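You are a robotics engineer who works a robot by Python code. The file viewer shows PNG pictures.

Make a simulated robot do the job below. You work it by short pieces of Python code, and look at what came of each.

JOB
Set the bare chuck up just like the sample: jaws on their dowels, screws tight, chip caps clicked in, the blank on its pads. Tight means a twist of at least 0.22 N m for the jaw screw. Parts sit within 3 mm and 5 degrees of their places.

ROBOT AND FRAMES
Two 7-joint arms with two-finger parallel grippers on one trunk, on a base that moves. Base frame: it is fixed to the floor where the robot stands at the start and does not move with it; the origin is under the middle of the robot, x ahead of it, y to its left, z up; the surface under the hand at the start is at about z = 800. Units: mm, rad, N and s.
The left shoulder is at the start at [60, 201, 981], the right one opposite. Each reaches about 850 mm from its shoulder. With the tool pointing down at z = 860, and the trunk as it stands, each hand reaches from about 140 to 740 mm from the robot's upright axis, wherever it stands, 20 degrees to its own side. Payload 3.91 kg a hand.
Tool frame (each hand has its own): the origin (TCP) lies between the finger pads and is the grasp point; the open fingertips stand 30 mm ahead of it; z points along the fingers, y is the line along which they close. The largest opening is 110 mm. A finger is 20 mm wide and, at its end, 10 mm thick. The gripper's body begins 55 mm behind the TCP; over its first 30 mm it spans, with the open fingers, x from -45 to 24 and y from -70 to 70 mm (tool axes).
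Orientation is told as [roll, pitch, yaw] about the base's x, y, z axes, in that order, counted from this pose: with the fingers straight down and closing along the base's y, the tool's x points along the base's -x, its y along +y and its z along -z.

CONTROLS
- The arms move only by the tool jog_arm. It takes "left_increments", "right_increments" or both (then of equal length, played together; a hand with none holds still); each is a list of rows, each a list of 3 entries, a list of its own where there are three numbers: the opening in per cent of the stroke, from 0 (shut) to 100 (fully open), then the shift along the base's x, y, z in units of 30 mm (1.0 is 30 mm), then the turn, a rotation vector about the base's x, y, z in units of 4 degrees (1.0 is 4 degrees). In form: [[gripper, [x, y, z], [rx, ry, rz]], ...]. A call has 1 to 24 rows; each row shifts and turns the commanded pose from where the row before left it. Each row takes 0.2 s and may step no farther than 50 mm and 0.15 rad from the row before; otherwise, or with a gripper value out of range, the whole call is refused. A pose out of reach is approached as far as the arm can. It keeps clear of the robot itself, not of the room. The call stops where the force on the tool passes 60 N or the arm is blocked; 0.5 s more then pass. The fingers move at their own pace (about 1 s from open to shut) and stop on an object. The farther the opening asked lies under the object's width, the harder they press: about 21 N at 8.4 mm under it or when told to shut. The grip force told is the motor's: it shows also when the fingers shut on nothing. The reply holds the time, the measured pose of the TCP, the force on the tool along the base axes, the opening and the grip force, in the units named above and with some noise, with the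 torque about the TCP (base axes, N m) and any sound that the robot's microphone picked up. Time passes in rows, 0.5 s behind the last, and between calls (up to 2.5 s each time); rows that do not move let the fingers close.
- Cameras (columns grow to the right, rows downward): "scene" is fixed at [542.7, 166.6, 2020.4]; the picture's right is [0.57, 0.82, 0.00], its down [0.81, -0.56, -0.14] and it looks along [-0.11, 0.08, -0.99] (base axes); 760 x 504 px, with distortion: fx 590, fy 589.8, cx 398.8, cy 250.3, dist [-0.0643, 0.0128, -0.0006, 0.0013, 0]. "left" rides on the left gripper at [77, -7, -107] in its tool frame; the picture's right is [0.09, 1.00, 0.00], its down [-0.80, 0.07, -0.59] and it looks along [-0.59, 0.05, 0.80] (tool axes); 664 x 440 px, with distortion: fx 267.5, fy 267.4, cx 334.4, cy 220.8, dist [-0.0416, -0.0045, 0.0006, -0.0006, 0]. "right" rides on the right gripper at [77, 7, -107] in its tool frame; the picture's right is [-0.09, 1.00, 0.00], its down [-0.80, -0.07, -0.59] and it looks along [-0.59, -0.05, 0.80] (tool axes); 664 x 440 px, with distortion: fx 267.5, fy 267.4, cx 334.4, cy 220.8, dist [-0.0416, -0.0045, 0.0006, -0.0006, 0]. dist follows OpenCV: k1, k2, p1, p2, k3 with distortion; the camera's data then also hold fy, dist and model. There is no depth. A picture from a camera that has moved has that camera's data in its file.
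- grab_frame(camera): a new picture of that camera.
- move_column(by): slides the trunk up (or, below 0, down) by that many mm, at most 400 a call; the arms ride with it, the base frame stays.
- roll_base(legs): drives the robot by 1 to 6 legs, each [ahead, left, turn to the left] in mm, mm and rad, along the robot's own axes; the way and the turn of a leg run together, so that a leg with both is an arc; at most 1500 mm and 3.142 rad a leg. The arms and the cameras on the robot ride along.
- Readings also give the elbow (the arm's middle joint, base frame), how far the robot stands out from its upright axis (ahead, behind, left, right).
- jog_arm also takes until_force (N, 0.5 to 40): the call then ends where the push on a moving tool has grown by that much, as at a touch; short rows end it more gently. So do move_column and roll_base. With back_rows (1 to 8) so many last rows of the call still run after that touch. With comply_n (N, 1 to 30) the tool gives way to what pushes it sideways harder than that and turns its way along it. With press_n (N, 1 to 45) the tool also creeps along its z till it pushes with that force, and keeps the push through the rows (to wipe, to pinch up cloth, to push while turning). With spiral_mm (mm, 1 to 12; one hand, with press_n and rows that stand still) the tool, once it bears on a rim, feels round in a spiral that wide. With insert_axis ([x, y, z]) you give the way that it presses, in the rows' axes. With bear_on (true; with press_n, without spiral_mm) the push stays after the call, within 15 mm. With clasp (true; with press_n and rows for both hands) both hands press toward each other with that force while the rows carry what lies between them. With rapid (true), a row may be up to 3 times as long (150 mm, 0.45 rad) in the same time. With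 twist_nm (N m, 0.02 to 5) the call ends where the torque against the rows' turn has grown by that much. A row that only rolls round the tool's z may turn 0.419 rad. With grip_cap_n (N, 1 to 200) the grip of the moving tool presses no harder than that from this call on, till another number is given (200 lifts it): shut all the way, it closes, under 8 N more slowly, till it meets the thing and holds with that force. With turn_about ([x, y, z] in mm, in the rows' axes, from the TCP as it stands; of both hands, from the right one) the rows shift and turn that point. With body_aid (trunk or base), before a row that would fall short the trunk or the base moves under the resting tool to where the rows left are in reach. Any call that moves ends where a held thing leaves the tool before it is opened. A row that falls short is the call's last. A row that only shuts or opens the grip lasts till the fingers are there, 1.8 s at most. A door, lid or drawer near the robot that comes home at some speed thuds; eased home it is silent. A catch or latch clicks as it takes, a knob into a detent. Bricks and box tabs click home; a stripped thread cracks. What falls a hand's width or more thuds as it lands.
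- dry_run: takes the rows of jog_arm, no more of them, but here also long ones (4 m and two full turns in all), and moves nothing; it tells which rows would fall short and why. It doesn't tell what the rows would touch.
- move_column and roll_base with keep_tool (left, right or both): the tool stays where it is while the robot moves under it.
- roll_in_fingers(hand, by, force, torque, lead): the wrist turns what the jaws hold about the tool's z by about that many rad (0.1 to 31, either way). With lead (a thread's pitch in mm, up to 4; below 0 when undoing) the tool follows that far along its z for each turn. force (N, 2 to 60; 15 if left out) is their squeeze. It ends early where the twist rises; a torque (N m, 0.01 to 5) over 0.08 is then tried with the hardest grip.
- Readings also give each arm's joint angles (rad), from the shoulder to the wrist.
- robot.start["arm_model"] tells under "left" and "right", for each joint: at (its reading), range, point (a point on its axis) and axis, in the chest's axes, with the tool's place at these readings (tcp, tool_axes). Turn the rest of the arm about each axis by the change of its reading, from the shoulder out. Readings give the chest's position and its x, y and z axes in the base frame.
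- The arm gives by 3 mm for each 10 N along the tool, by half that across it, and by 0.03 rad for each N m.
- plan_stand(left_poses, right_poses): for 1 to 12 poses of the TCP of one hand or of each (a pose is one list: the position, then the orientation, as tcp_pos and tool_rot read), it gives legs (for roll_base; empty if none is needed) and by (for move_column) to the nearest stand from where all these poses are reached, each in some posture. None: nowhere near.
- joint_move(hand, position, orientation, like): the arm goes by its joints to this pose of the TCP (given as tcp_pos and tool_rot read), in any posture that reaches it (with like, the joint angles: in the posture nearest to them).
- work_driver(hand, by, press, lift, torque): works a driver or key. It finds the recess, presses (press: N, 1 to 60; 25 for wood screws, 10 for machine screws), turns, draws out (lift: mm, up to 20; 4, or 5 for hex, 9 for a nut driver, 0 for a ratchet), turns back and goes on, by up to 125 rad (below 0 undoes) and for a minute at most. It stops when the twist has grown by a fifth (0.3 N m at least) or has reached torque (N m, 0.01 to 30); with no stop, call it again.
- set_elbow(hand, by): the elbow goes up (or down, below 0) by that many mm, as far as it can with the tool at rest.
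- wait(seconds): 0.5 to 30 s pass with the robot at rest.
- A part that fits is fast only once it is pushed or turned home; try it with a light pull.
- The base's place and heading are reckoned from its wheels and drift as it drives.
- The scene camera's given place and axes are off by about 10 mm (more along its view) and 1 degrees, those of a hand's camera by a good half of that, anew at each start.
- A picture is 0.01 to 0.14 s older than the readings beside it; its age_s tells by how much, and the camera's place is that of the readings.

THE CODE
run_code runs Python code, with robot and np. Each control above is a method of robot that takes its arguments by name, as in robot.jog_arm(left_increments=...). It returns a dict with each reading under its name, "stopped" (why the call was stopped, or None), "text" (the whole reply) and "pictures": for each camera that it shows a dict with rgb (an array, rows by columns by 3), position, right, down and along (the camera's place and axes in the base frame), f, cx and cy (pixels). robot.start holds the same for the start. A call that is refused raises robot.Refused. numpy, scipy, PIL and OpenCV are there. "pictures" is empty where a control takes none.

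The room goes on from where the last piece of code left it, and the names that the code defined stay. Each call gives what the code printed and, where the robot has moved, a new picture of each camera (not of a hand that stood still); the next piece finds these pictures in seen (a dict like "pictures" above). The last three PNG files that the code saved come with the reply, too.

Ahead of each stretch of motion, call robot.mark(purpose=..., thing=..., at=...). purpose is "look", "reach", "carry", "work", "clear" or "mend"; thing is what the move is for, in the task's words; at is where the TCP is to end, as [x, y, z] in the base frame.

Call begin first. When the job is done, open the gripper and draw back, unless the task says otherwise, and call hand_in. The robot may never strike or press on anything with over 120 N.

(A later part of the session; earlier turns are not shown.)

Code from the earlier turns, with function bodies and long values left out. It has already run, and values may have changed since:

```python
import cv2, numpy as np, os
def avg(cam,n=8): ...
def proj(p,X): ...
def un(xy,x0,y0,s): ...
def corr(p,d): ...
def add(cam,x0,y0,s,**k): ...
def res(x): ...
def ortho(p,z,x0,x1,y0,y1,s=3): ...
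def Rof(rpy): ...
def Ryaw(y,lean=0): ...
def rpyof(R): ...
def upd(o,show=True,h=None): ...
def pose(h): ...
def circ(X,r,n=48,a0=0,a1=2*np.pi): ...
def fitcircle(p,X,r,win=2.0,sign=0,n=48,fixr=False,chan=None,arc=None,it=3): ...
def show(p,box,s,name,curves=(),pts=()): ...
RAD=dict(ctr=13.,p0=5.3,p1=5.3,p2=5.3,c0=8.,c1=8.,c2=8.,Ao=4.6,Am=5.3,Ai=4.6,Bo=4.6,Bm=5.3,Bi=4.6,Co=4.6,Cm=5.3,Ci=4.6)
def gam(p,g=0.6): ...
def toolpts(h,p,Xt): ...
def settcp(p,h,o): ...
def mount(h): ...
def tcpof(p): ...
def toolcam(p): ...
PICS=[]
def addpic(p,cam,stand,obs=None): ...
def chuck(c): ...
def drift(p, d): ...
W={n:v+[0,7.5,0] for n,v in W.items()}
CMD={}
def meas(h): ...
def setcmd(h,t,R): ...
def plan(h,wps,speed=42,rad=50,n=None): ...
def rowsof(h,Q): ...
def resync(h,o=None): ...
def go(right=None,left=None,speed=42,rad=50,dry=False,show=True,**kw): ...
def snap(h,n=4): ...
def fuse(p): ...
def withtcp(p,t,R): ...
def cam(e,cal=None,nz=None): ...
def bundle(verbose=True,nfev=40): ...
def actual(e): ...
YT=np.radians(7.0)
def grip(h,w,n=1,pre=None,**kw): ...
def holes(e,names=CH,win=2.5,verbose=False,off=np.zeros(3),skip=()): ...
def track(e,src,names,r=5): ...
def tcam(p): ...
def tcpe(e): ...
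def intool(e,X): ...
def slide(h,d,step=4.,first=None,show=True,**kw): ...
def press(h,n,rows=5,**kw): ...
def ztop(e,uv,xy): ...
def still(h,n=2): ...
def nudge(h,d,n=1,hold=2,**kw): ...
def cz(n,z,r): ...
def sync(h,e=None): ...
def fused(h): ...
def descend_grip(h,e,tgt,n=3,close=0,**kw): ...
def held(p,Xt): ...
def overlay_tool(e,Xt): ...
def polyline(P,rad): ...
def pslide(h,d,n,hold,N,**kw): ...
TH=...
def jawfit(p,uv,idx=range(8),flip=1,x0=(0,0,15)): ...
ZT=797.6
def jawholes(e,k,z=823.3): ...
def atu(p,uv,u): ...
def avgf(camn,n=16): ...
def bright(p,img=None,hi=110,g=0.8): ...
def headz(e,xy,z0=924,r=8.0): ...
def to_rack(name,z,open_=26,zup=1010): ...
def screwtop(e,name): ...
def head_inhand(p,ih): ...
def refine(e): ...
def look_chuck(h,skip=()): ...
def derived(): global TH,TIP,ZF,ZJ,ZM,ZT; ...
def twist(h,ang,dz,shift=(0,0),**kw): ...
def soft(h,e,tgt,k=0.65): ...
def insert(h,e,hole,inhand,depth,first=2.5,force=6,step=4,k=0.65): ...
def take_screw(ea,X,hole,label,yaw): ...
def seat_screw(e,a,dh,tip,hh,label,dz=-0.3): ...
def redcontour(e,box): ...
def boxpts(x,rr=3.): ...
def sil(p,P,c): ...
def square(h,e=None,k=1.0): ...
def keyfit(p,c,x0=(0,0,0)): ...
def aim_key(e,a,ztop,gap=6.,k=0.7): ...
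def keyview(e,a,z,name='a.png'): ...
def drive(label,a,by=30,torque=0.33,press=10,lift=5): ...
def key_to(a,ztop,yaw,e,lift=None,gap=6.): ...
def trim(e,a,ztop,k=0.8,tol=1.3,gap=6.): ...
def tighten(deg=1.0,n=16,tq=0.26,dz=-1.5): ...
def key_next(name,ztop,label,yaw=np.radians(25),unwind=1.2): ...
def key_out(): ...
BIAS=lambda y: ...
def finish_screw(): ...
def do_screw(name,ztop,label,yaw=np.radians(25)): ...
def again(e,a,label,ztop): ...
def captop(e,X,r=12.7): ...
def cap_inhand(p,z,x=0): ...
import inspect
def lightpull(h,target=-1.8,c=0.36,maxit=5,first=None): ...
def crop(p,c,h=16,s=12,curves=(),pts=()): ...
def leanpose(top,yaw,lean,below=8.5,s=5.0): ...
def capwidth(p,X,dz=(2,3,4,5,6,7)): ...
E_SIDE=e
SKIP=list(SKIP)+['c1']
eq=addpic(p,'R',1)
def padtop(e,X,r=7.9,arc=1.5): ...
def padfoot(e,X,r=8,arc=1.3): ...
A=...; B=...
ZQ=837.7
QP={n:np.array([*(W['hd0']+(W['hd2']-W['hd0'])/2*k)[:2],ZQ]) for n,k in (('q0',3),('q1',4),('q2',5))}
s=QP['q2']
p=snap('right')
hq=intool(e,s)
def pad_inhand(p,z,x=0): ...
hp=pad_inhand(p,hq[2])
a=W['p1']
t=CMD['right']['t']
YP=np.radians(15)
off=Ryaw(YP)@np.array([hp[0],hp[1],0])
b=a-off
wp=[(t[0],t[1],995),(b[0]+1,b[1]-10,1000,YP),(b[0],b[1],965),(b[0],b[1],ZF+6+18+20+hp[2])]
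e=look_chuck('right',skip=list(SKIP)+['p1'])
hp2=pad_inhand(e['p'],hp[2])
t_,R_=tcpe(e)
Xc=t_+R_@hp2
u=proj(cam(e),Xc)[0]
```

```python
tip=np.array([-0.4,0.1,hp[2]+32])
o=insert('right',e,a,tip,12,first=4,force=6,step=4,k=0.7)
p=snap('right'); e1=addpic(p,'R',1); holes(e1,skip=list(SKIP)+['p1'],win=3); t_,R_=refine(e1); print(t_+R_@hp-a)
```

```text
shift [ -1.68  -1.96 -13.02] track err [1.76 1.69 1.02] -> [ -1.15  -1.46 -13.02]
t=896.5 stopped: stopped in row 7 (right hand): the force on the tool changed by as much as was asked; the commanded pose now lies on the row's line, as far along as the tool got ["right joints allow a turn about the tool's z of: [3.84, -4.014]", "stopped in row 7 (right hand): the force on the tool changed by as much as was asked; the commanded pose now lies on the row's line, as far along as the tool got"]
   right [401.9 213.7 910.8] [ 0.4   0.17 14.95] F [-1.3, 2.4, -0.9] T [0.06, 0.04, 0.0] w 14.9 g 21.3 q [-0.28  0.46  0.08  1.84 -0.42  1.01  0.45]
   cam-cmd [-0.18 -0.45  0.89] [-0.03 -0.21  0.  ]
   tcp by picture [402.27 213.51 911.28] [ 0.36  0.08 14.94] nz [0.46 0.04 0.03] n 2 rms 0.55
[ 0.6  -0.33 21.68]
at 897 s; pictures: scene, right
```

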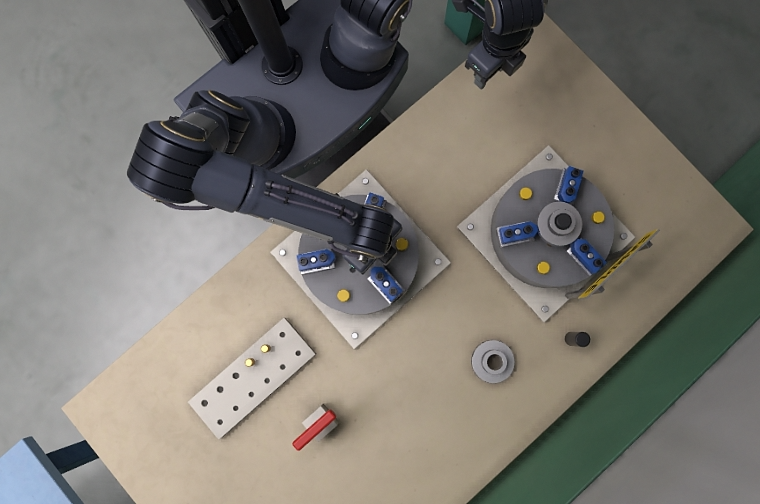

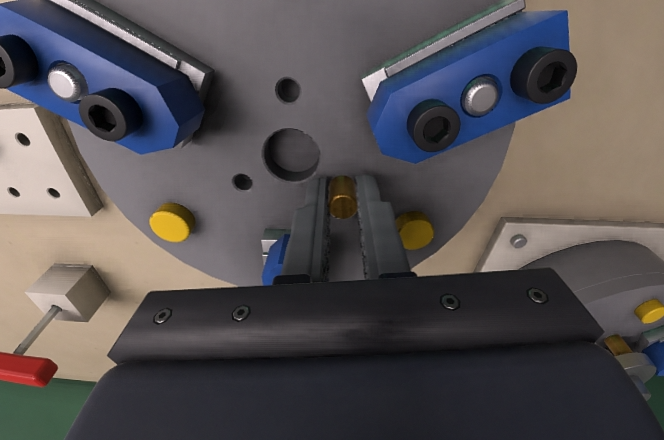

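```python
robot.mark(purpose='work',thing='pad',at=[b[0],b[1],ZF+21+hp[2]])
o=pslide('right',[0,0,-1.5],1,5,12); print(o['right_mean force'])
p=snap('right'); e1=addpic(p,'R',1); holes(e1,skip=list(SKIP)+['p1'],win=3); t_,R_=refine(e1); print(t_+R_@hp-a); pad_inhand(p,hp[2])
u=proj(cam(e1),a)[0]
show(cam(e1),(u[0]-55,u[1]-40,u[0]+55,u[1]+50),9,'a.png',curves=[circ(a,8),circ(a+[0,0,21],8)])
```

```text
t=897.9 stopped: None ["right joints allow a turn about the tool's z of: [3.84, -4.014]"]
   right [402.  213.7 910.4] [ 0.57 -0.06 14.95] F [-3.8, 1.8, 10.0] T [0.05, 0.12, 0.0] w 14.9 g 21.4 q [-0.27  0.46  0.08  1.84 -0.42  1.01  0.45]
[-3.71, 1.87, 12.66]
   cam-cmd [ 0.32 -0.21  0.41] [-0.08 -0.16 -0.22]
   tcp by picture [402.56 213.54 911.01] [ 0.51 -0.13 14.84] nz [ 0.4  -0.06  0.4 ] n 2 rms 0.28
[ 0.93 -0.25 21.41]
   pad in hand [-0.57 -0.05 15.36] rms 0.49 n 1.00
at 898 s; pictures: scene, a.png
```

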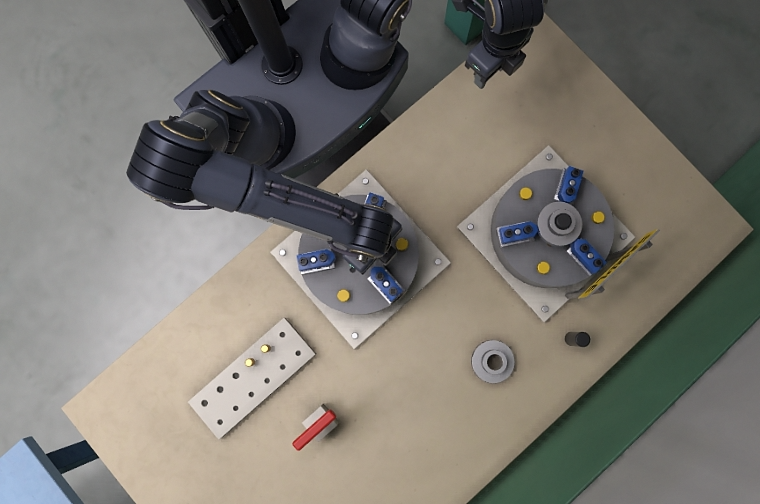

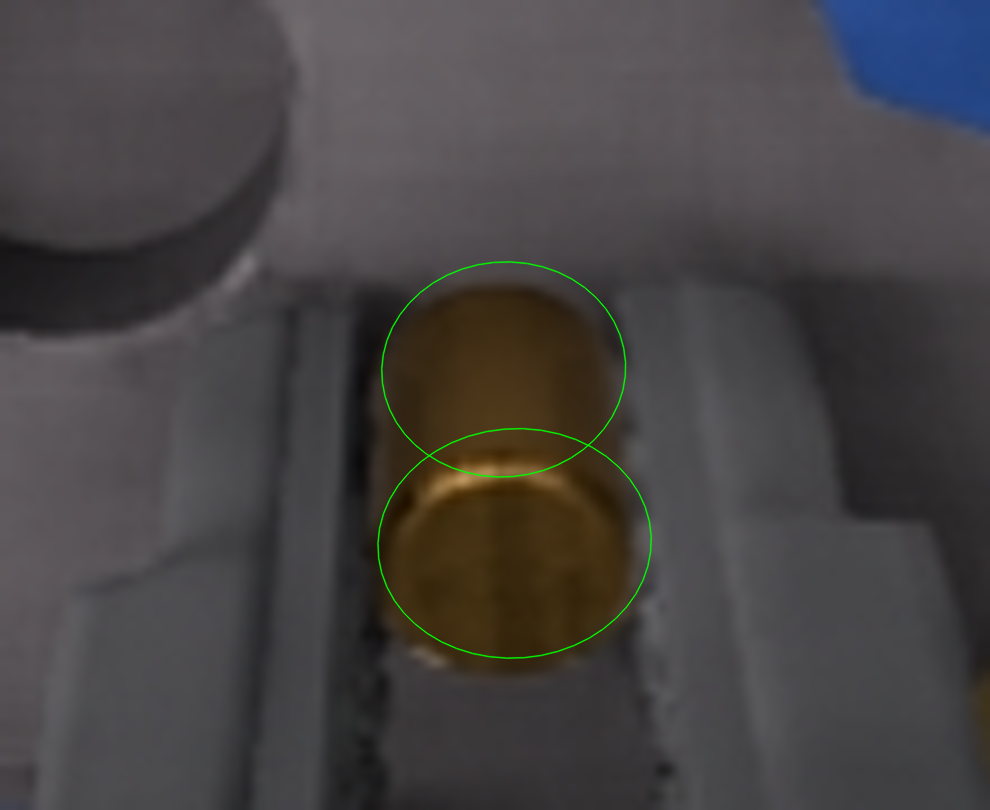

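```python
robot.mark(purpose='clear',thing='pad',at=[402,214,990])
o=grip('right',30,pre=np.array([-0.5,0,4.0])); sync('right'); SKIP=list(SKIP)+['p1']
def to_pad(n):
    s=QP[n]; t=CMD['right']['t']; y_=CMD['right']['yl'][0]
    robot.mark(purpose='reach',thing='pad',at=[s[0],s[1],ZQ+15])
    go(right=[(t[0],t[1],985),(s[0]-3,s[1]+70,980,YT),(s[0],s[1],930),(s[0],s[1],ZQ+44)],rad=45)
    p=snap('right'); e=addpic(p,'R',1); print(holes(e,['hd0','hd1','hd2'])); refine(e); print('   part in tool',intool(e,s)); padfoot(e,[*s[:2],817]); return e
eq=to_pad('q1')
```

```text
t=898.8 stopped: None ["right joints allow a turn about the tool's z of: [3.84, -4.014]"]
   right [403.4 211.7 912.2] [ 0.57 -0.06 14.95] F [-0.2, 0.2, 0.2] T [0.02, 0.04, -0.02] w 30.0 g 0.0 q [-0.27  0.46  0.08  1.84 -0.42  1.01  0.45]
t=902.3 stopped: None ["right joints allow a turn about the tool's z of: [4.363, -2.967]"]
   right [439.7 -84.3 883.6] [ 0.   -0.17  7.33] F [0.3, 0.6, -0.5] T [0.0, 0.02, 0.03] w 30.0 g 0.0 q [ 0.28  0.38 -0.17  1.67 -0.31  0.96 -0.3 ]
   meas-cmd [ 2.8 -3.6  1.9] [ 0.02 -0.17  0.33]
   cam-cmd [ 2.97 -3.02  1.94] [ 0.08 -0.18  0.33]
['hd0', 'hd1', 'hd2']
   tcp by picture [439.87 -84.77 883.12] [ 0.05 -0.18  7.31] nz [ 0.09 -0.77 -0.5 ] n 3 rms 0.33
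   part in tool [ 2.57  4.38 45.42]
   foot [437.19 -80.57 817.  ] rms 0.09
at 902 s; pictures: scene, right
```

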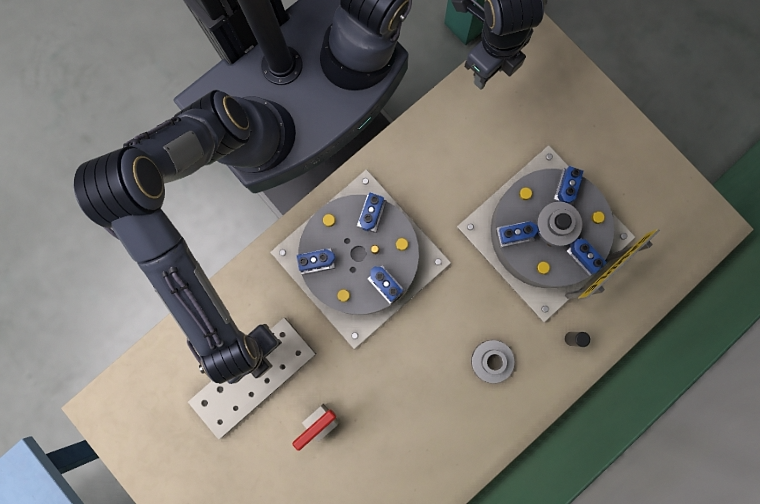

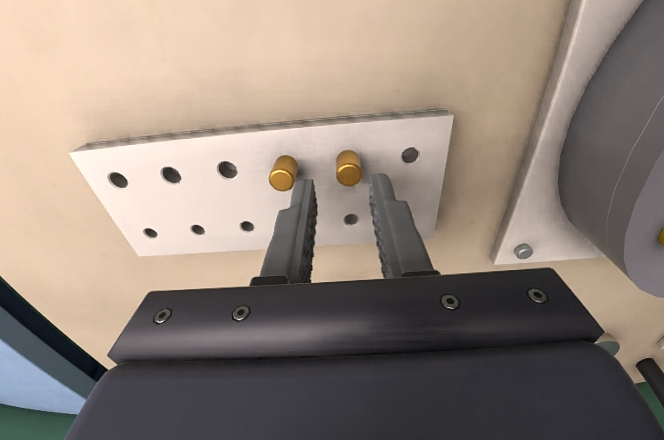

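```python
def pad_pick(n,eq,k=0.8):
    s=QP[n]; o=descend_grip('right',eq,soft('right',eq,s+[0,0,15],k))
    p=snap('right'); e=addpic(p,'R',1); print(holes(e,['hd0','hd1','hd2'])); refine(e); hq=intool(e,s); print('   by rack',hq); hp=pad_inhand(p,hq[2]); return np.array([(hp[0]+hq[0])/2,0.1,hq[2]]),o,e
def pad_carry(hole,hp,YP):
    a=W[hole]; t=CMD['right']['t']; b=a-Ryaw(YP)@np.array([hp[0],hp[1],0])
    robot.mark(purpose='carry',thing='pad',at=[b[0],b[1],ZF+22+hp[2]])
    go(right=[(t[0],t[1],990),(b[0]+1,b[1]-10,995,YP),(b[0],b[1],960),(b[0],b[1],ZF+8+32+hp[2])],rad=45)
    e=look_chuck('right',skip=list(SKIP)+[hole]); hp2=pad_inhand(e['p'],hp[2]); t_,R_=tcpe(e); Xc=t_+R_@hp; print(Xc,a)
    u=proj(cam(e),Xc)[0]
    show(cam(e),(u[0]-55,u[1]-70,u[0]+55,u[1]+30),9,'a.png',curves=[circ(Xc,7.9),circ(Xc-[0,0,20],8),circ(Xc-[0,0,32],5),circ(a,RAD[hole])]); return e
hp,o,e=pad_pick('q1',eq)
if 13.5<o['right_gripper_width']<16.5 and abs(hp[0])<3:
    CMD['right']['t']=tcpe(e)[0]
    e=pad_carry('p2',hp,np.radians(10))
```

```text
t=903.9 stopped: None ["right joints allow a turn about the tool's z of: [4.363, -2.967]"]
   right [434.3 -80.3 852. ] [-0.11 -0.06  7.16] F [-0.3, -2.6, 0.3] T [-0.07, -0.01, -0.04] w 15.0 g 20.9 q [ 0.29  0.42 -0.18  1.73 -0.32  0.87 -0.28]
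   cam-cmd [-0.81 -2.33  1.46] [-0.12 -0.14  0.21]
['hd0', 'hd1', 'hd2']
   tcp by picture [435.03 -80.04 851.78] [-0.09 -0.1   7.21] nz [ 1.12 -0.22 -1.01] n 3 rms 0.30
   by rack [-1.75 -0.87 14.09]
   pad in hand [-1.7  -0.47 14.09] rms 0.26 n 1.00
t=907.2 stopped: None ["right joints allow a turn about the tool's z of: [4.014, -4.014]"]
   right [408.1 159.9 930.2] [-0.17  0.   10.08] F [0.4, -0.9, -0.5] T [0.04, 0.03, 0.02] w 15.0 g 21.0 q [-0.2   0.36  0.04  1.84 -0.41  1.06  0.39]
   meas-cmd [0.45 4.71 1.88] [-0.17 -0.03  0.08]
   cam-cmd [-0.07  4.49  1.82] [-0.27  0.02 -0.03]
   tcp by picture [407.85 159.5  930.67] [-0.22  0.03 10.01] nz [ 0.01 -0.3   0.49] n 2 rms 0.71
    ['ctr', 'p0']
   tcp by picture [407.91 159.52 930.53] [-0.22  0.03 10.01] nz [ 0.07 -0.27  0.36] n 2 rms 0.58
   pad in hand [-1.63 -0.38 14.09] rms 0.23 n 1.00
[409.6  159.86 916.44] [409.33 155.59 874.24]
at 907 s; pictures: scene, right, a.png
```

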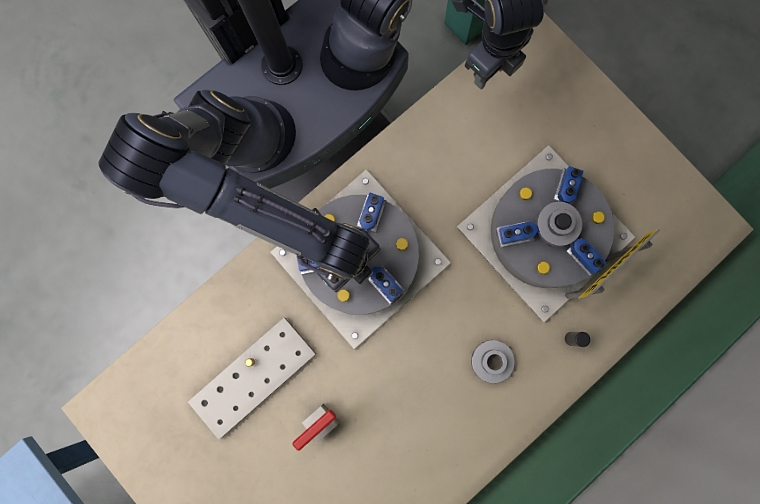

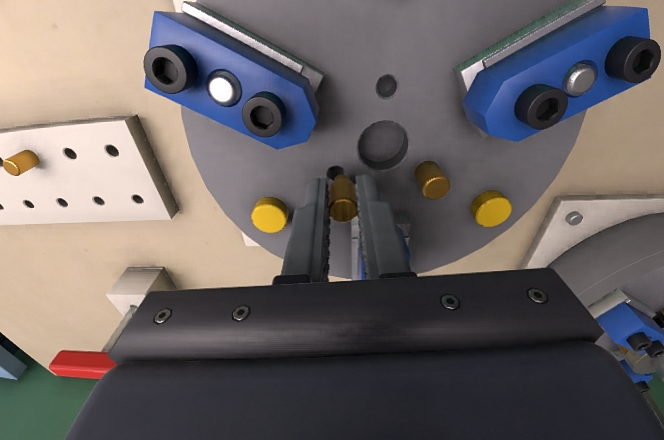

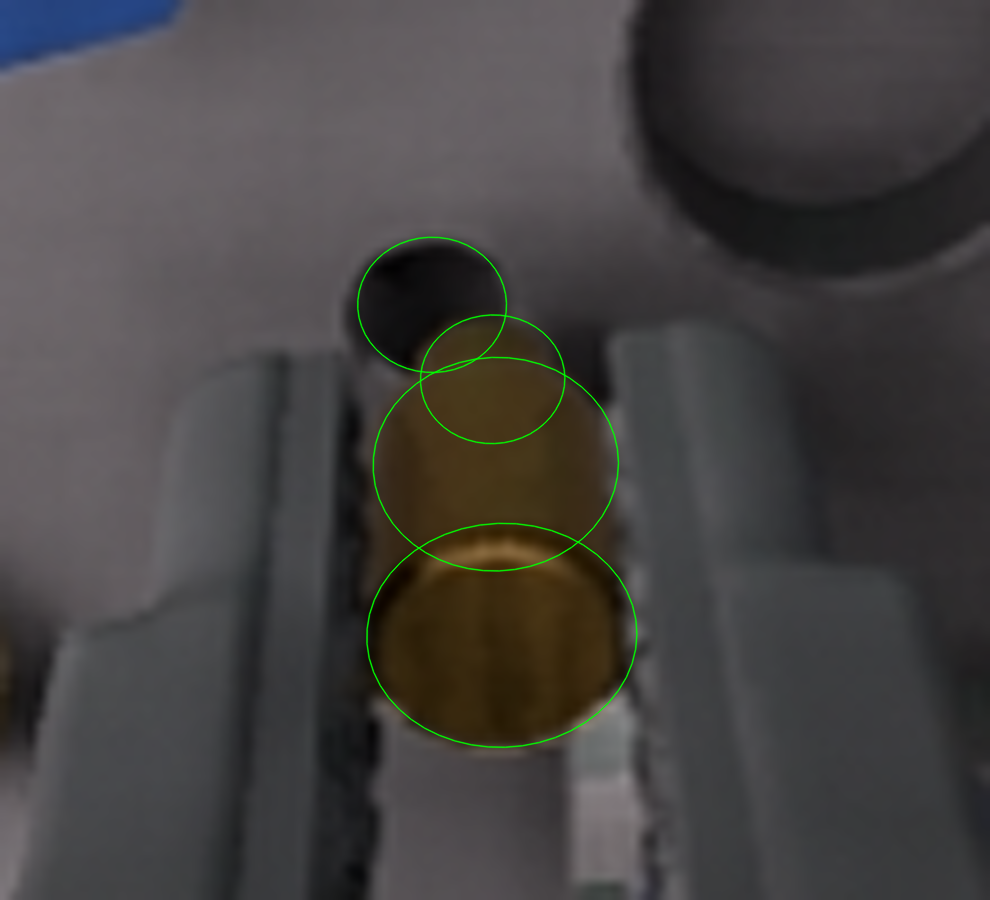

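```python
a=W['p2']; hp[1]=-0.2; tip=hp+[0,0,32]
o=insert('right',e,a+[0.3,-0.2,0],tip,12,first=3,force=6,step=4,k=0.7)
p=snap('right'); e1=addpic(p,'R',1); holes(e1,skip=list(SKIP)+['p2'],win=3); t_,R_=refine(e1); print(t_+R_@hp-a)
```

```text
shift [ -0.02  -4.05 -10.21] track err [0.27 4.32 2.21] -> [  0.06  -3.45 -10.21]
t=909.2 stopped: stopped in row 7 (right hand): the force on the tool changed by as much as was asked; the commanded pose now lies on the row's line, as far along as the tool got ["right joints allow a turn about the tool's z of: [4.014, -4.014]", "stopped in row 7 (right hand): the force on the tool changed by as much as was asked; the commanded pose now lies on the row's line, as far along as the tool got"]
   right [408.3 155.  911.2] [0.06 0.06 9.97] F [-0.3, 1.7, -1.3] T [0.03, -0.02, 0.01] w 15.0 g 20.9 q [-0.18  0.38  0.02  1.88 -0.42  0.99  0.39]
   cam-cmd [-2.35 -0.09 -0.61] [ 0.05 -0.2   0.1 ]
   tcp by picture [407.44 155.22 910.74] [ 0.07 -0.05 10.02] nz [ 0.32  0.27 -0.15] n 2 rms 0.15
[-0.14 -0.25 22.42]
at 909 s; pictures: scene, right
```

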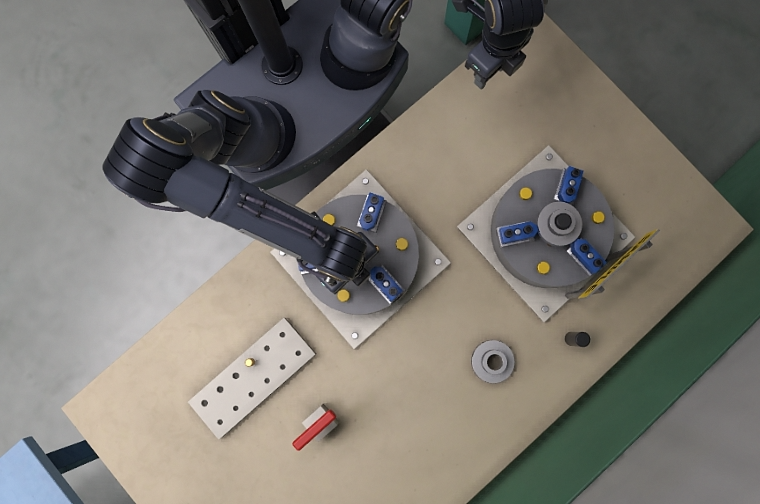

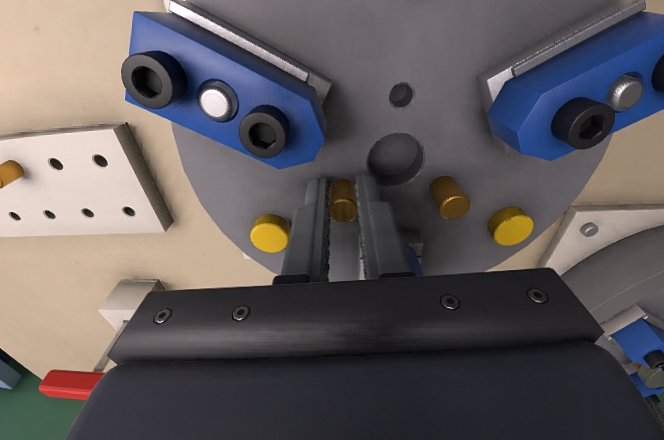

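```python
robot.mark(purpose='work',thing='pad',at=[408,155,910])
o=pslide('right',[0,0,-2],1,3,11); print(o['right_mean force'])
robot.mark(purpose='clear',thing='pad',at=[408,155,985])
o=grip('right',30,pre=np.array([0,0,3.5])); sync('right'); SKIP=list(SKIP)+['p2']
eq=to_pad('q0')
```

```text
t=910.1 stopped: None ["right joints allow a turn about the tool's z of: [4.014, -4.014]"]
   right [408.3 155.  911.1] [-0.23 -0.11 10.03] F [-0.8, 0.6, 11.3] T [0.07, 0.0, -0.01] w 15.0 g 20.9 q [-0.18  0.38  0.02  1.87 -0.42  1.    0.39]
[-1.09, 1.83, 12.97]
t=911.0 stopped: None ["right joints allow a turn about the tool's z of: [4.014, -4.014]"]
   right [405.2 154.5 910.3] [-0.23  0.   10.03] F [-0.6, 0.7, -0.1] T [-0.03, -0.01, 0.0] w 30.0 g 0.0 q [-0.18  0.38  0.02  1.88 -0.42  0.99  0.39]
t=913.9 stopped: None ["right joints allow a turn about the tool's z of: [4.363, -2.793]"]
   right [ 442.9 -123.2  880.6] [-0.29  0.11  7.51] F [0.4, 0.3, -0.4] T [-0.01, 0.02, 0.05] w 30.0 g 0.1 q [ 0.35  0.41 -0.2   1.59 -0.28  0.98 -0.41]
   meas-cmd [ 0.83 -0.92 -1.1 ] [-0.3   0.08  0.51]
   cam-cmd [-0.47 -0.93 -0.01] [-0.26  0.07  0.51]
['hd0', 'hd2']
   tcp by picture [ 442.6  -123.33  880.26] [-0.24  0.1   7.48] nz [ 0.35 -0.12 -0.88] n 2 rms 0.35
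   part in tool [ 0.31  1.28 42.56]
   foot [ 442.33 -122.07  817.  ] rms 0.09
at 914 s; pictures: scene, right
```

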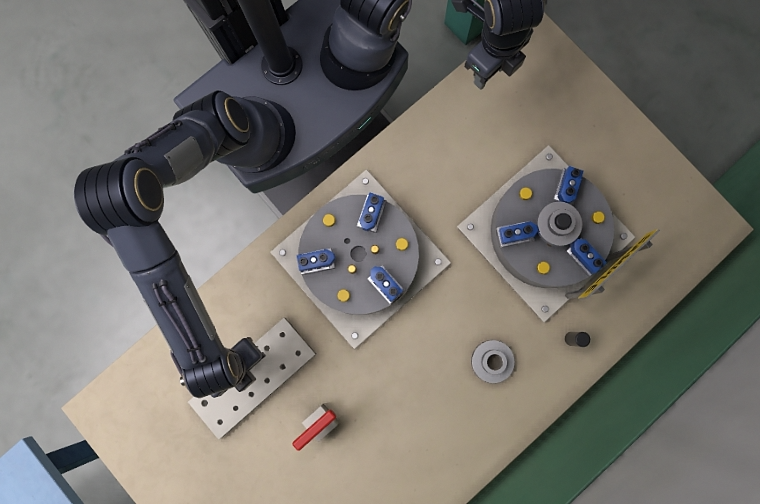

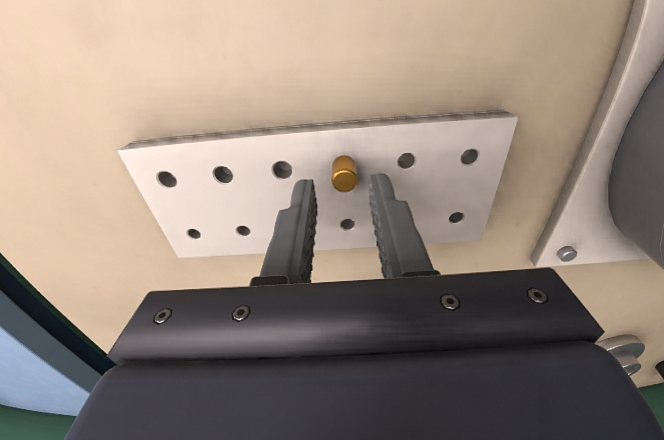

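```python
hp,o,e=pad_pick('q0',eq,k=0.65)
if 13.5<o['right_gripper_width']<16.5 and abs(hp[0])<3:
    e=pad_carry('p0',hp,np.radians(20))
```

```text
t=915.5 stopped: None ["right joints allow a turn about the tool's z of: [4.363, -2.967]"]
   right [ 443.1 -122.9  851.3] [-0.29  0.11  7.51] F [0.2, 1.0, -0.1] T [-0.02, 0.01, -0.01] w 15.0 g 20.6 q [ 0.37  0.45 -0.2   1.62 -0.27  0.91 -0.41]
   cam-cmd [-0.15 -0.65 -1.03] [-0.26  0.03  0.48]
['hd0', 'hd1', 'hd2']
   tcp by picture [ 442.4  -122.3   850.69] [-0.23  0.09  7.47] nz [ 0.07  0.28 -1.08] n 3 rms 0.33
   by rack [ 0.31  0.11 12.99]
   pad in hand [ 0.37 -0.36 12.99] rms 0.30 n 1.00
t=919.0 stopped: None ["right joints allow a turn about the tool's z of: [2.793, -3.491]"]
   right [354.2 178.3 929.7] [ 0.    0.17 20.51] F [-0.7, 0.7, -1.1] T [-0.01, 0.02, -0.03] w 15.0 g 21.1 q [-0.23  0.27  0.12  2.   -0.42  1.03  0.35]
   meas-cmd [-1.18 -0.23  2.47] [-0.06  0.16  0.51]
   cam-cmd [-2.17 -1.33  2.51] [-0.09  0.17  0.36]
   no features
    []
   no features
   pad in hand [ 0.55 -0.26 12.99] rms 0.24 n 1.00
[353.31 177.71 916.73] [355.03 178.51 874.24]
at 919 s; pictures: scene, right, a.png
```

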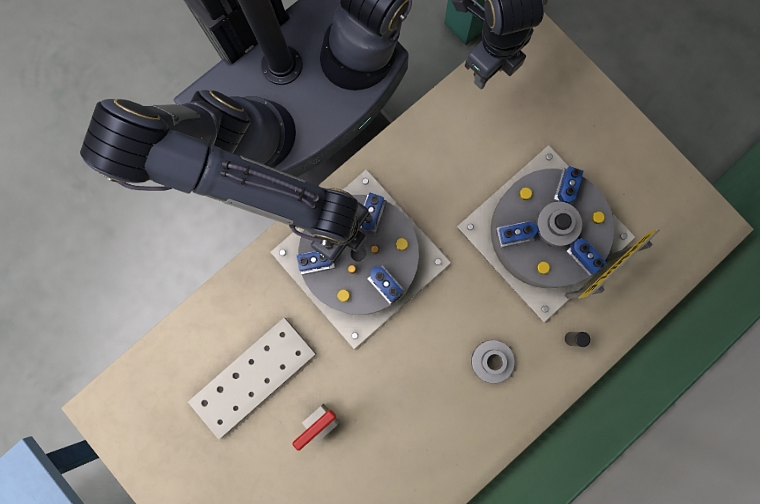

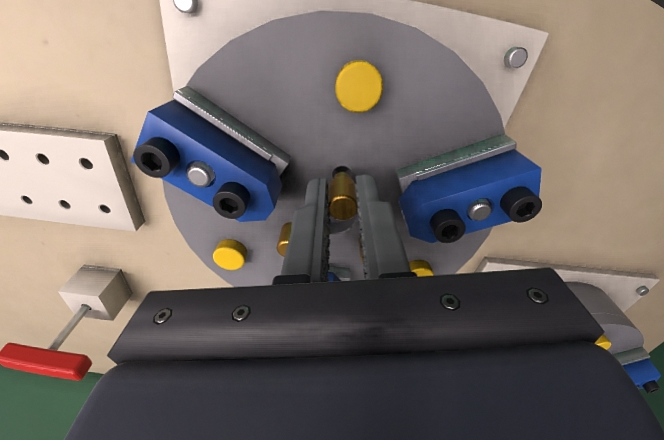

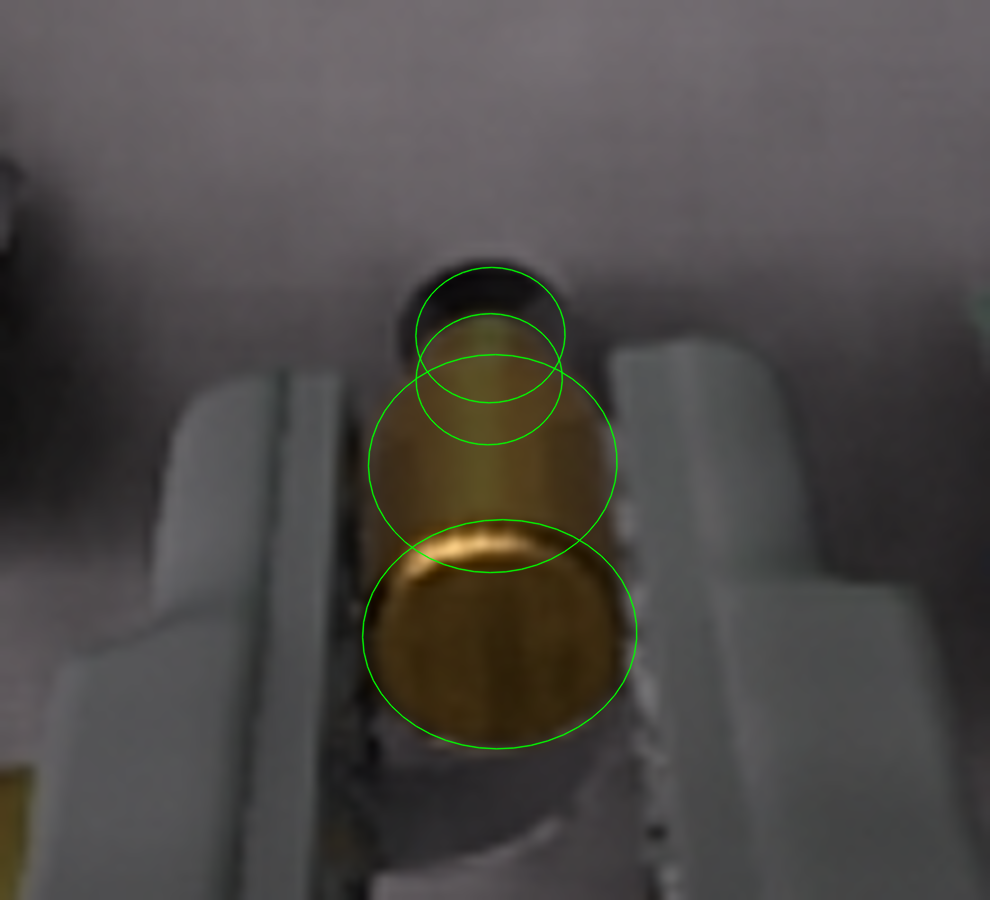

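```python
for k in '012': W['tc'+k]=W['c'+k]+[0,0,9.6]
def capobs(e,names=('tc0','tc1','tc2')):
    p=cam(e)
    for n in names:
        uv=proj(p,W[n])[0]
        if not(25<uv[0]<640 and 25<uv[1]<262): continue
        v=W[n]-p['position']; yw=np.arctan2(v[1],v[0])
        f=fitcircle(p,W[n],11.9,win=3,sign=-1,chan=[.5,.5,-1],arc=(yw-1.6,yw+1.6),fixr=True)
        if f and f['n']>.9 and f['rms']<.4: e['obs'][n]=(f['uv'],.35); print('   ',n,f['X']-W[n],'rms %.2f'%f['rms'])
p=cam(e); YP=np.radians(20)
f=fitcircle(p,W['p0'],RAD['p0'],win=2.0,sign=1,arc=(YP+np.pi-1.5,YP+np.pi+1.5),fixr=True); print(f, f['X']-W['p0']); e['obs']['p0']=(f['uv'],.25)
capobs(e); refine(e); hp=np.array([0.45,-0.2,13.0]); t_,R_=tcpe(e); print(t_+R_@(hp+[0,0,32])-W['p0'])
```

```text
{'X': array([354.52, 178.04, 874.24]), 'r': 5.4, 'uv': array([341.53, 173.02]), 'rms': np.float64(0.4619588823204041), 'n': np.float64(0.8958333333333334)} [-0.51 -0.46  0.  ]
    tc0 [ 0.07 -0.24  0.  ] rms 0.16
    tc2 [ 1.58 -0.9   0.  ] rms 0.12
   tcp by picture [353.9  178.15 928.7 ] [ 0.02  0.19 20.44] nz [ 0.2   0.4  -1.02] n 3 rms 2.02
[-1.62 -0.74  9.46]
at 919 s; pictures: none, as the robot has not moved
```

```python
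a=W['p0']; tip=hp+[0,0,32]
o=insert('right',e,a,tip,12,first=3,force=6,step=4,k=0.7)
p=snap('right'); e1=addpic(p,'R',1); capobs(e1); t_,R_=refine(e1); print(t_+R_@hp-a)
```

```text
shift [ 1.62  0.74 -9.46] track err [-1.48 -0.38  1.47] -> [ 1.18  0.63 -9.46]
t=920.4 stopped: stopped in row 4 (right hand): the force on the tool changed by as much as was asked; the commanded pose now lies on the row's line, as far along as the tool got ["right joints allow a turn about the tool's z of: [2.793, -4.014]", "stopped in row 4 (right hand): the force on the tool changed by as much as was asked; the commanded pose now lies on the row's line, as far along as the tool got"]
   right [356.  179.3 919.8] [-0.11  0.29 20.51] F [-1.4, -0.3, -0.5] T [0.01, 0.11, 0.03] w 15.0 g 20.6 q [-0.22  0.3   0.11  2.01 -0.43  1.01  0.35]
   cam-cmd [0.38 0.06 0.94] [ 0.09  0.01 -0.14]
    tc0 [-0.3   0.69  0.  ] rms 0.11
   tcp by picture [356.49 178.67 920.24] [-0.07  0.28 20.45] nz [ 0.3  -0.67 -0.03] n 1 rms 0.07
[ 1.06 -0.22 33.01]
at 920 s; pictures: scene, right
```

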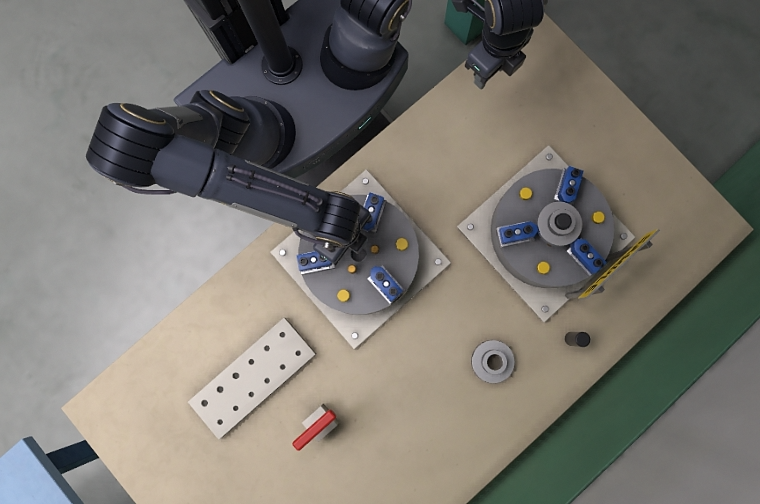

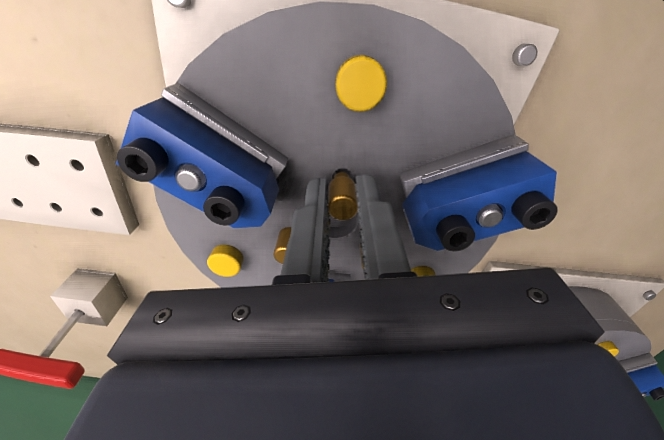

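```python
robot.mark(purpose='work',thing='pad',at=[355,178.5,909])
o=pslide('right',[-1.0,0,-1],2,6,7); print(o['right_mean force'])
p=snap('right'); e1=addpic(p,'R',1); capobs(e1); t_,R_=refine(e1); print(t_+R_@hp-a)
```

```text
t=922.1 stopped: None ["right joints allow a turn about the tool's z of: [4.189, -4.014]"]
   right [355.6 178.4 909.9] [-0.11  0.11 20.51] F [0.6, -1.3, 7.6] T [-0.04, -0.02, 0.0] w 15.0 g 21.1 q [-0.22  0.31  0.1   2.03 -0.45  0.96  0.36]
[-0.66, 0.05, 1.87]
   cam-cmd [-0.23  0.36 -0.64] [ 0.05  0.01 -0.1 ]
    tc0 [0.06 0.18 0.  ] rms 0.12
   tcp by picture [355.43 178.41 909.55] [-0.09  0.11 20.46] nz [-0.05 -0.17 -0.03] n 1 rms 0.02
[ 0.04 -0.47 22.32]
at 922 s; pictures: scene, right
```

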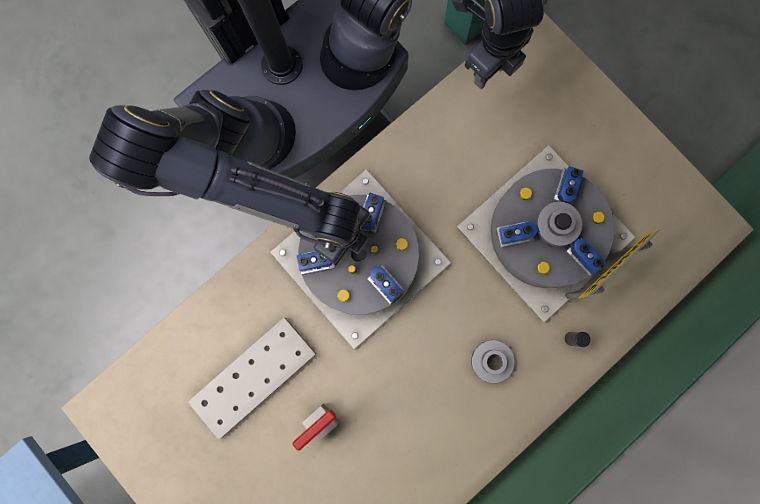

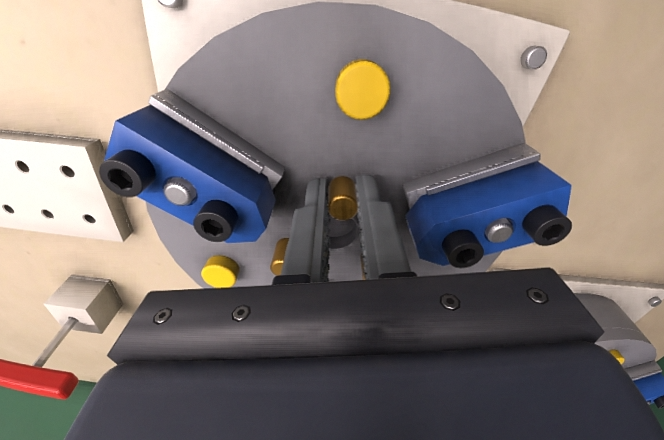

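```python
robot.mark(purpose='clear',thing='pad',at=[355,178,1000])
o=grip('right',25,pre=np.array([0,0,2.0])); sync('right'); SKIP=list(SKIP)+['p0']
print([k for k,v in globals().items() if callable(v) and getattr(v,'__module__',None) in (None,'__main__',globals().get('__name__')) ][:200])
print(robot.start['arm_model']['right'])
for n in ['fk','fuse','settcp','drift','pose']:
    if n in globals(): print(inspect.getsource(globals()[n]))
print(o['text'])
```

```text
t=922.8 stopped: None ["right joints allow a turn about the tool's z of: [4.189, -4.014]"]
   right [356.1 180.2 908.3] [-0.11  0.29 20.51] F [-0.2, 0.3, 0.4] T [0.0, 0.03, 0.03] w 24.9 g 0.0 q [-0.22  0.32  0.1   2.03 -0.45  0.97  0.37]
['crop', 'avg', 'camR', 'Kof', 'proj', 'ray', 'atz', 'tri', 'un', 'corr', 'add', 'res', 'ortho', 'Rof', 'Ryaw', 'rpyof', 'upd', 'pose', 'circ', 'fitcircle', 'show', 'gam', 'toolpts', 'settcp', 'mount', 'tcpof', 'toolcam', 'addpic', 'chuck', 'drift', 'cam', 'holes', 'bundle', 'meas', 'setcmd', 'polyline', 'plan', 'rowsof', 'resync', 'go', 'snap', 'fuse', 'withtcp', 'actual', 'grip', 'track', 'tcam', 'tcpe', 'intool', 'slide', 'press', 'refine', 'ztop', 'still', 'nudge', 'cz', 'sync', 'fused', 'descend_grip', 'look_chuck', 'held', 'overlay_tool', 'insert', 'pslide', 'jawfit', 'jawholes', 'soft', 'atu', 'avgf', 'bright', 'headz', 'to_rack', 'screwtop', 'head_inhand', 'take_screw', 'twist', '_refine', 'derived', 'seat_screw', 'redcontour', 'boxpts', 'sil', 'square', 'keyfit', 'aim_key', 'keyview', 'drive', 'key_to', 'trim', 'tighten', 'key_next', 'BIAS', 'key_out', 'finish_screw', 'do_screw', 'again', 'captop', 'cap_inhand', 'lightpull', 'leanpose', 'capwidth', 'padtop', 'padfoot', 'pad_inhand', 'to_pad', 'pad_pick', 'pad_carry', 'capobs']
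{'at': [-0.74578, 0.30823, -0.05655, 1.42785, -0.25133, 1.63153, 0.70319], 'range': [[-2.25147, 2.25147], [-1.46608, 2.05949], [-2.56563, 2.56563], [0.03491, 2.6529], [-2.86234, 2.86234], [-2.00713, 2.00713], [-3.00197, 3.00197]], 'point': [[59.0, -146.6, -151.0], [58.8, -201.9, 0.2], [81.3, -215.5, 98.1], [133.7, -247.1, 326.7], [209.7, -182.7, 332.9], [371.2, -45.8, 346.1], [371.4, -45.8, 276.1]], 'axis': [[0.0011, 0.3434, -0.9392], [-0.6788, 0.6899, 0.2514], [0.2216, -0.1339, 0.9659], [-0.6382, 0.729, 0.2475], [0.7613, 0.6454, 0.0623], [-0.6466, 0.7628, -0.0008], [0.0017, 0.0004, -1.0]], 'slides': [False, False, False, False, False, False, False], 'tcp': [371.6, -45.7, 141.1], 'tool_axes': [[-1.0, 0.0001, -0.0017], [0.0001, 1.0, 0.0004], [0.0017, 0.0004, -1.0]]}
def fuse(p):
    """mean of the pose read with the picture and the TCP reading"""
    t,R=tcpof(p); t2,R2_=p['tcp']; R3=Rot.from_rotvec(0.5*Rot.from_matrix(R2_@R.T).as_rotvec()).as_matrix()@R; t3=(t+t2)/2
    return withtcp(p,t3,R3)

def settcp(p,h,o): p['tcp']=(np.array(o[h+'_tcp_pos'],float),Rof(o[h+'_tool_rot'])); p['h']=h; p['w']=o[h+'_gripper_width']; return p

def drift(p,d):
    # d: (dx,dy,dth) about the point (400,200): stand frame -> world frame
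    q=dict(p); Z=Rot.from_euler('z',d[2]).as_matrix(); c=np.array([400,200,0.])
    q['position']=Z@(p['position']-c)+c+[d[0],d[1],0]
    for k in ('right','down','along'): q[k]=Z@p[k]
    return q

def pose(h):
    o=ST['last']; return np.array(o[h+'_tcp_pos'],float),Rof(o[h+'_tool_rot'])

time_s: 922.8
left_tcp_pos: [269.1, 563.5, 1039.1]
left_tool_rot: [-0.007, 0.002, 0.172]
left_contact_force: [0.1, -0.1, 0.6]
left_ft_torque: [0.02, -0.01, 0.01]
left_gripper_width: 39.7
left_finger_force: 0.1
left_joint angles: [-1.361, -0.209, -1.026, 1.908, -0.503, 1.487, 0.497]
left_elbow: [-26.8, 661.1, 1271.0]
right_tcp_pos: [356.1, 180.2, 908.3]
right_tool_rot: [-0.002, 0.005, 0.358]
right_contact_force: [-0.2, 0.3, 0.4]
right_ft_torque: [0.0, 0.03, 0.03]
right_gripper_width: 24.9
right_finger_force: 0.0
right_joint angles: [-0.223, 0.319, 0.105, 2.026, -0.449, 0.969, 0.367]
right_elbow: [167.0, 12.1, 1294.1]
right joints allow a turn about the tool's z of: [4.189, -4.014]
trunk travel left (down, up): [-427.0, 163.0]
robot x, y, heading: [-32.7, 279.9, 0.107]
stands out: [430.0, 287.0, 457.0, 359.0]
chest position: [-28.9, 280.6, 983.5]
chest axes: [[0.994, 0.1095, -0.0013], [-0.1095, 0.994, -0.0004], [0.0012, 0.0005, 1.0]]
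at 923 s; pictures: scene, right
```

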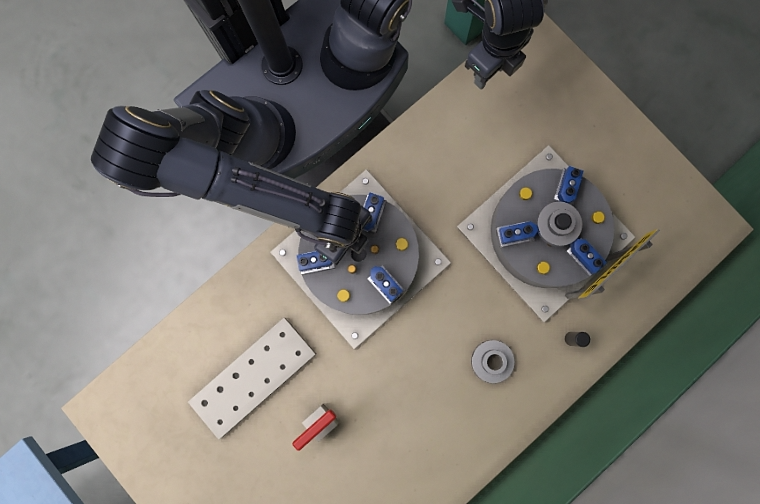

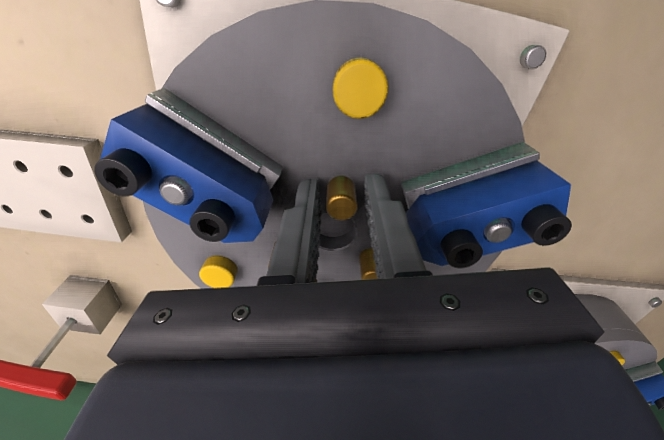

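```python
ps=avg('scene',10); es=dict(p=ps,cam='S',stand=1,obs={}); S=cam(es)
U=np.array([np.cos(TH),np.sin(TH),0]); V=np.array([-np.sin(TH),np.cos(TH),0]); uv_=lambda X:np.array([np.dot(X,U),np.dot(X,V),X[2]]); xy_=lambda u,v,z:u*U+v*V+[0,0,z]
post=np.array([779,451,875.])
show(S,(455,270,615,400),8,'a.png',curves=[circ(post,15),circ([779,451,ZT],15),circ([721.5,286,832],25),circ([721.5,286,814],43)])
# which earlier hand pictures see the sign's right end and the post?
for i,x in enumerate(PICS):
    if x['cam']=='S': continue
    p=cam(x); P=np.array([xy_(757,383,1020),xy_(757,383,960),post]); ok=((P-p['position'])@p['along']>50).all()
    if not ok: continue
    u=proj(p,P); vis=[(5<a<659 and 5<b<435 and (b<268 or a<85 or a>590 or (x['cam']=='L' and a>545))) for a,b in u]
    if any(vis[:2]): print(i,x['cam'],x['stand'],p['position'].round(),u.round().tolist(),vis)
show(cam(E_SIDE),(440,240,664,430),5,'b.png',curves=[circ(post,15),circ([779,451,ZT],15)],pts=[xy_(757,383,1020),xy_(757,383,960)])
```

```text
1 R 0 [ 298.  -41. 1224.] [[678.0, 326.0], [651.0, 297.0], [587.0, 289.0]] [np.False_, np.True_, False]
6 R 1 [ 371. -169.  960.] [[-1483.0, -701.0], [286.0, 202.0], [701.0, 401.0]] [np.False_, np.True_, np.False_]
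8 R 1 [ 369. -170.  959.] [[-1473.0, -702.0], [288.0, 202.0], [701.0, 402.0]] [np.False_, np.True_, np.False_]
12 R 1 [ 377. -213.  979.] [[-1090.0, -424.0], [333.0, 223.0], [709.0, 384.0]] [np.False_, np.True_, np.False_]
13 R 1 [ 397.  189. 1049.] [[626.0, 472.0], [594.0, 410.0], [508.0, 366.0]] [np.False_, np.True_, False]
14 R 1 [ 392.  186. 1028.] [[630.0, 489.0], [603.0, 428.0], [514.0, 379.0]] [np.False_, np.True_, False]
15 R 1 [ 393.  186. 1028.] [[631.0, 490.0], [604.0, 429.0], [514.0, 380.0]] [np.False_, np.True_, False]
16 R 1 [ 382. -252.  981.] [[-1561.0, -583.0], [203.0, 174.0], [710.0, 373.0]] [np.False_, np.True_, np.False_]
36 R 1 [ 426. -207.  990.] [[-2138.0, -721.0], [152.0, 163.0], [717.0, 358.0]] [np.False_, np.True_, np.False_]
40 R 1 [ 424. -162.  992.] [[-1301.0, -445.0], [356.0, 231.0], [714.0, 369.0]] [np.False_, np.True_, np.False_]
44 R 1 [411. -81. 993.] [[-70.0, 23.0], [605.0, 340.0], [686.0, 389.0]] [np.False_, np.True_, np.False_]
45 R 1 [ 358.  159. 1092.] [[-3.0, 415.0], [32.0, 365.0], [22.0, 293.0]] [np.False_, np.True_, np.True_]
46 R 1 [404. -37. 993.] [[123.0, 108.0], [641.0, 369.0], [670.0, 397.0]] [np.True_, np.True_, np.False_]
49 R 1 [ 547.  -76. 1073.] [[-71.0, 135.0], [638.0, 269.0], [708.0, 289.0]] [np.False_, np.True_, np.False_]
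50 R 1 [ 543.  -76. 1018.] [[-4778.0, -1168.0], [62.0, 167.0], [729.0, 315.0]] [np.False_, np.True_, np.False_]
51 R 1 [ 543.  -77. 1018.] [[-4850.0, -1184.0], [54.0, 165.0], [729.0, 315.0]] [np.False_, np.True_, np.False_]
57 R 1 [ 446.  257. 1133.] [[-2449.0, 923.0], [554.0, 144.0], [708.0, 107.0]] [np.False_, np.True_, np.False_]
76 R 1 [ 544.  -78. 1070.] [[-401.0, 71.0], [585.0, 258.0], [716.0, 285.0]] [np.False_, np.True_, np.False_]
78 R 1 [ 367.  105. 1026.] [[657.0, 472.0], [647.0, 433.0], [559.0, 391.0]] [np.False_, np.True_, False]
85 L 1 [148. 660. 977.] [[4070.0, -1393.0], [458.0, 177.0], [-36.0, 328.0]] [np.False_, np.True_, np.False_]
88 L 1 [522. 763. 935.] [[16.0, 407.0], [-41.0, 373.0], [55.0, 296.0]] [np.True_, np.False_, np.True_]
89 L 1 [535. 763. 908.] [[318.0, 232.0], [-32.0, 390.0], [31.0, 319.0]] [np.True_, np.False_, np.True_]
90 L 1 [535. 763. 908.] [[314.0, 235.0], [-32.0, 390.0], [31.0, 319.0]] [np.True_, np.False_, np.True_]
93 R 1 [355. -47. 956.] [[56.0, 43.0], [609.0, 383.0], [661.0, 429.0]] [np.True_, np.True_, np.False_]
97 R 1 [363. -92. 986.] [[280.0, 193.0], [647.0, 379.0], [673.0, 404.0]] [np.True_, np.True_, np.False_]
102 R 1 [ 365. -129.  954.] [[-945.0, -499.0], [409.0, 261.0], [691.0, 416.0]] [np.False_, np.True_, np.False_]
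at 923 s; pictures: a.png, b.png
```

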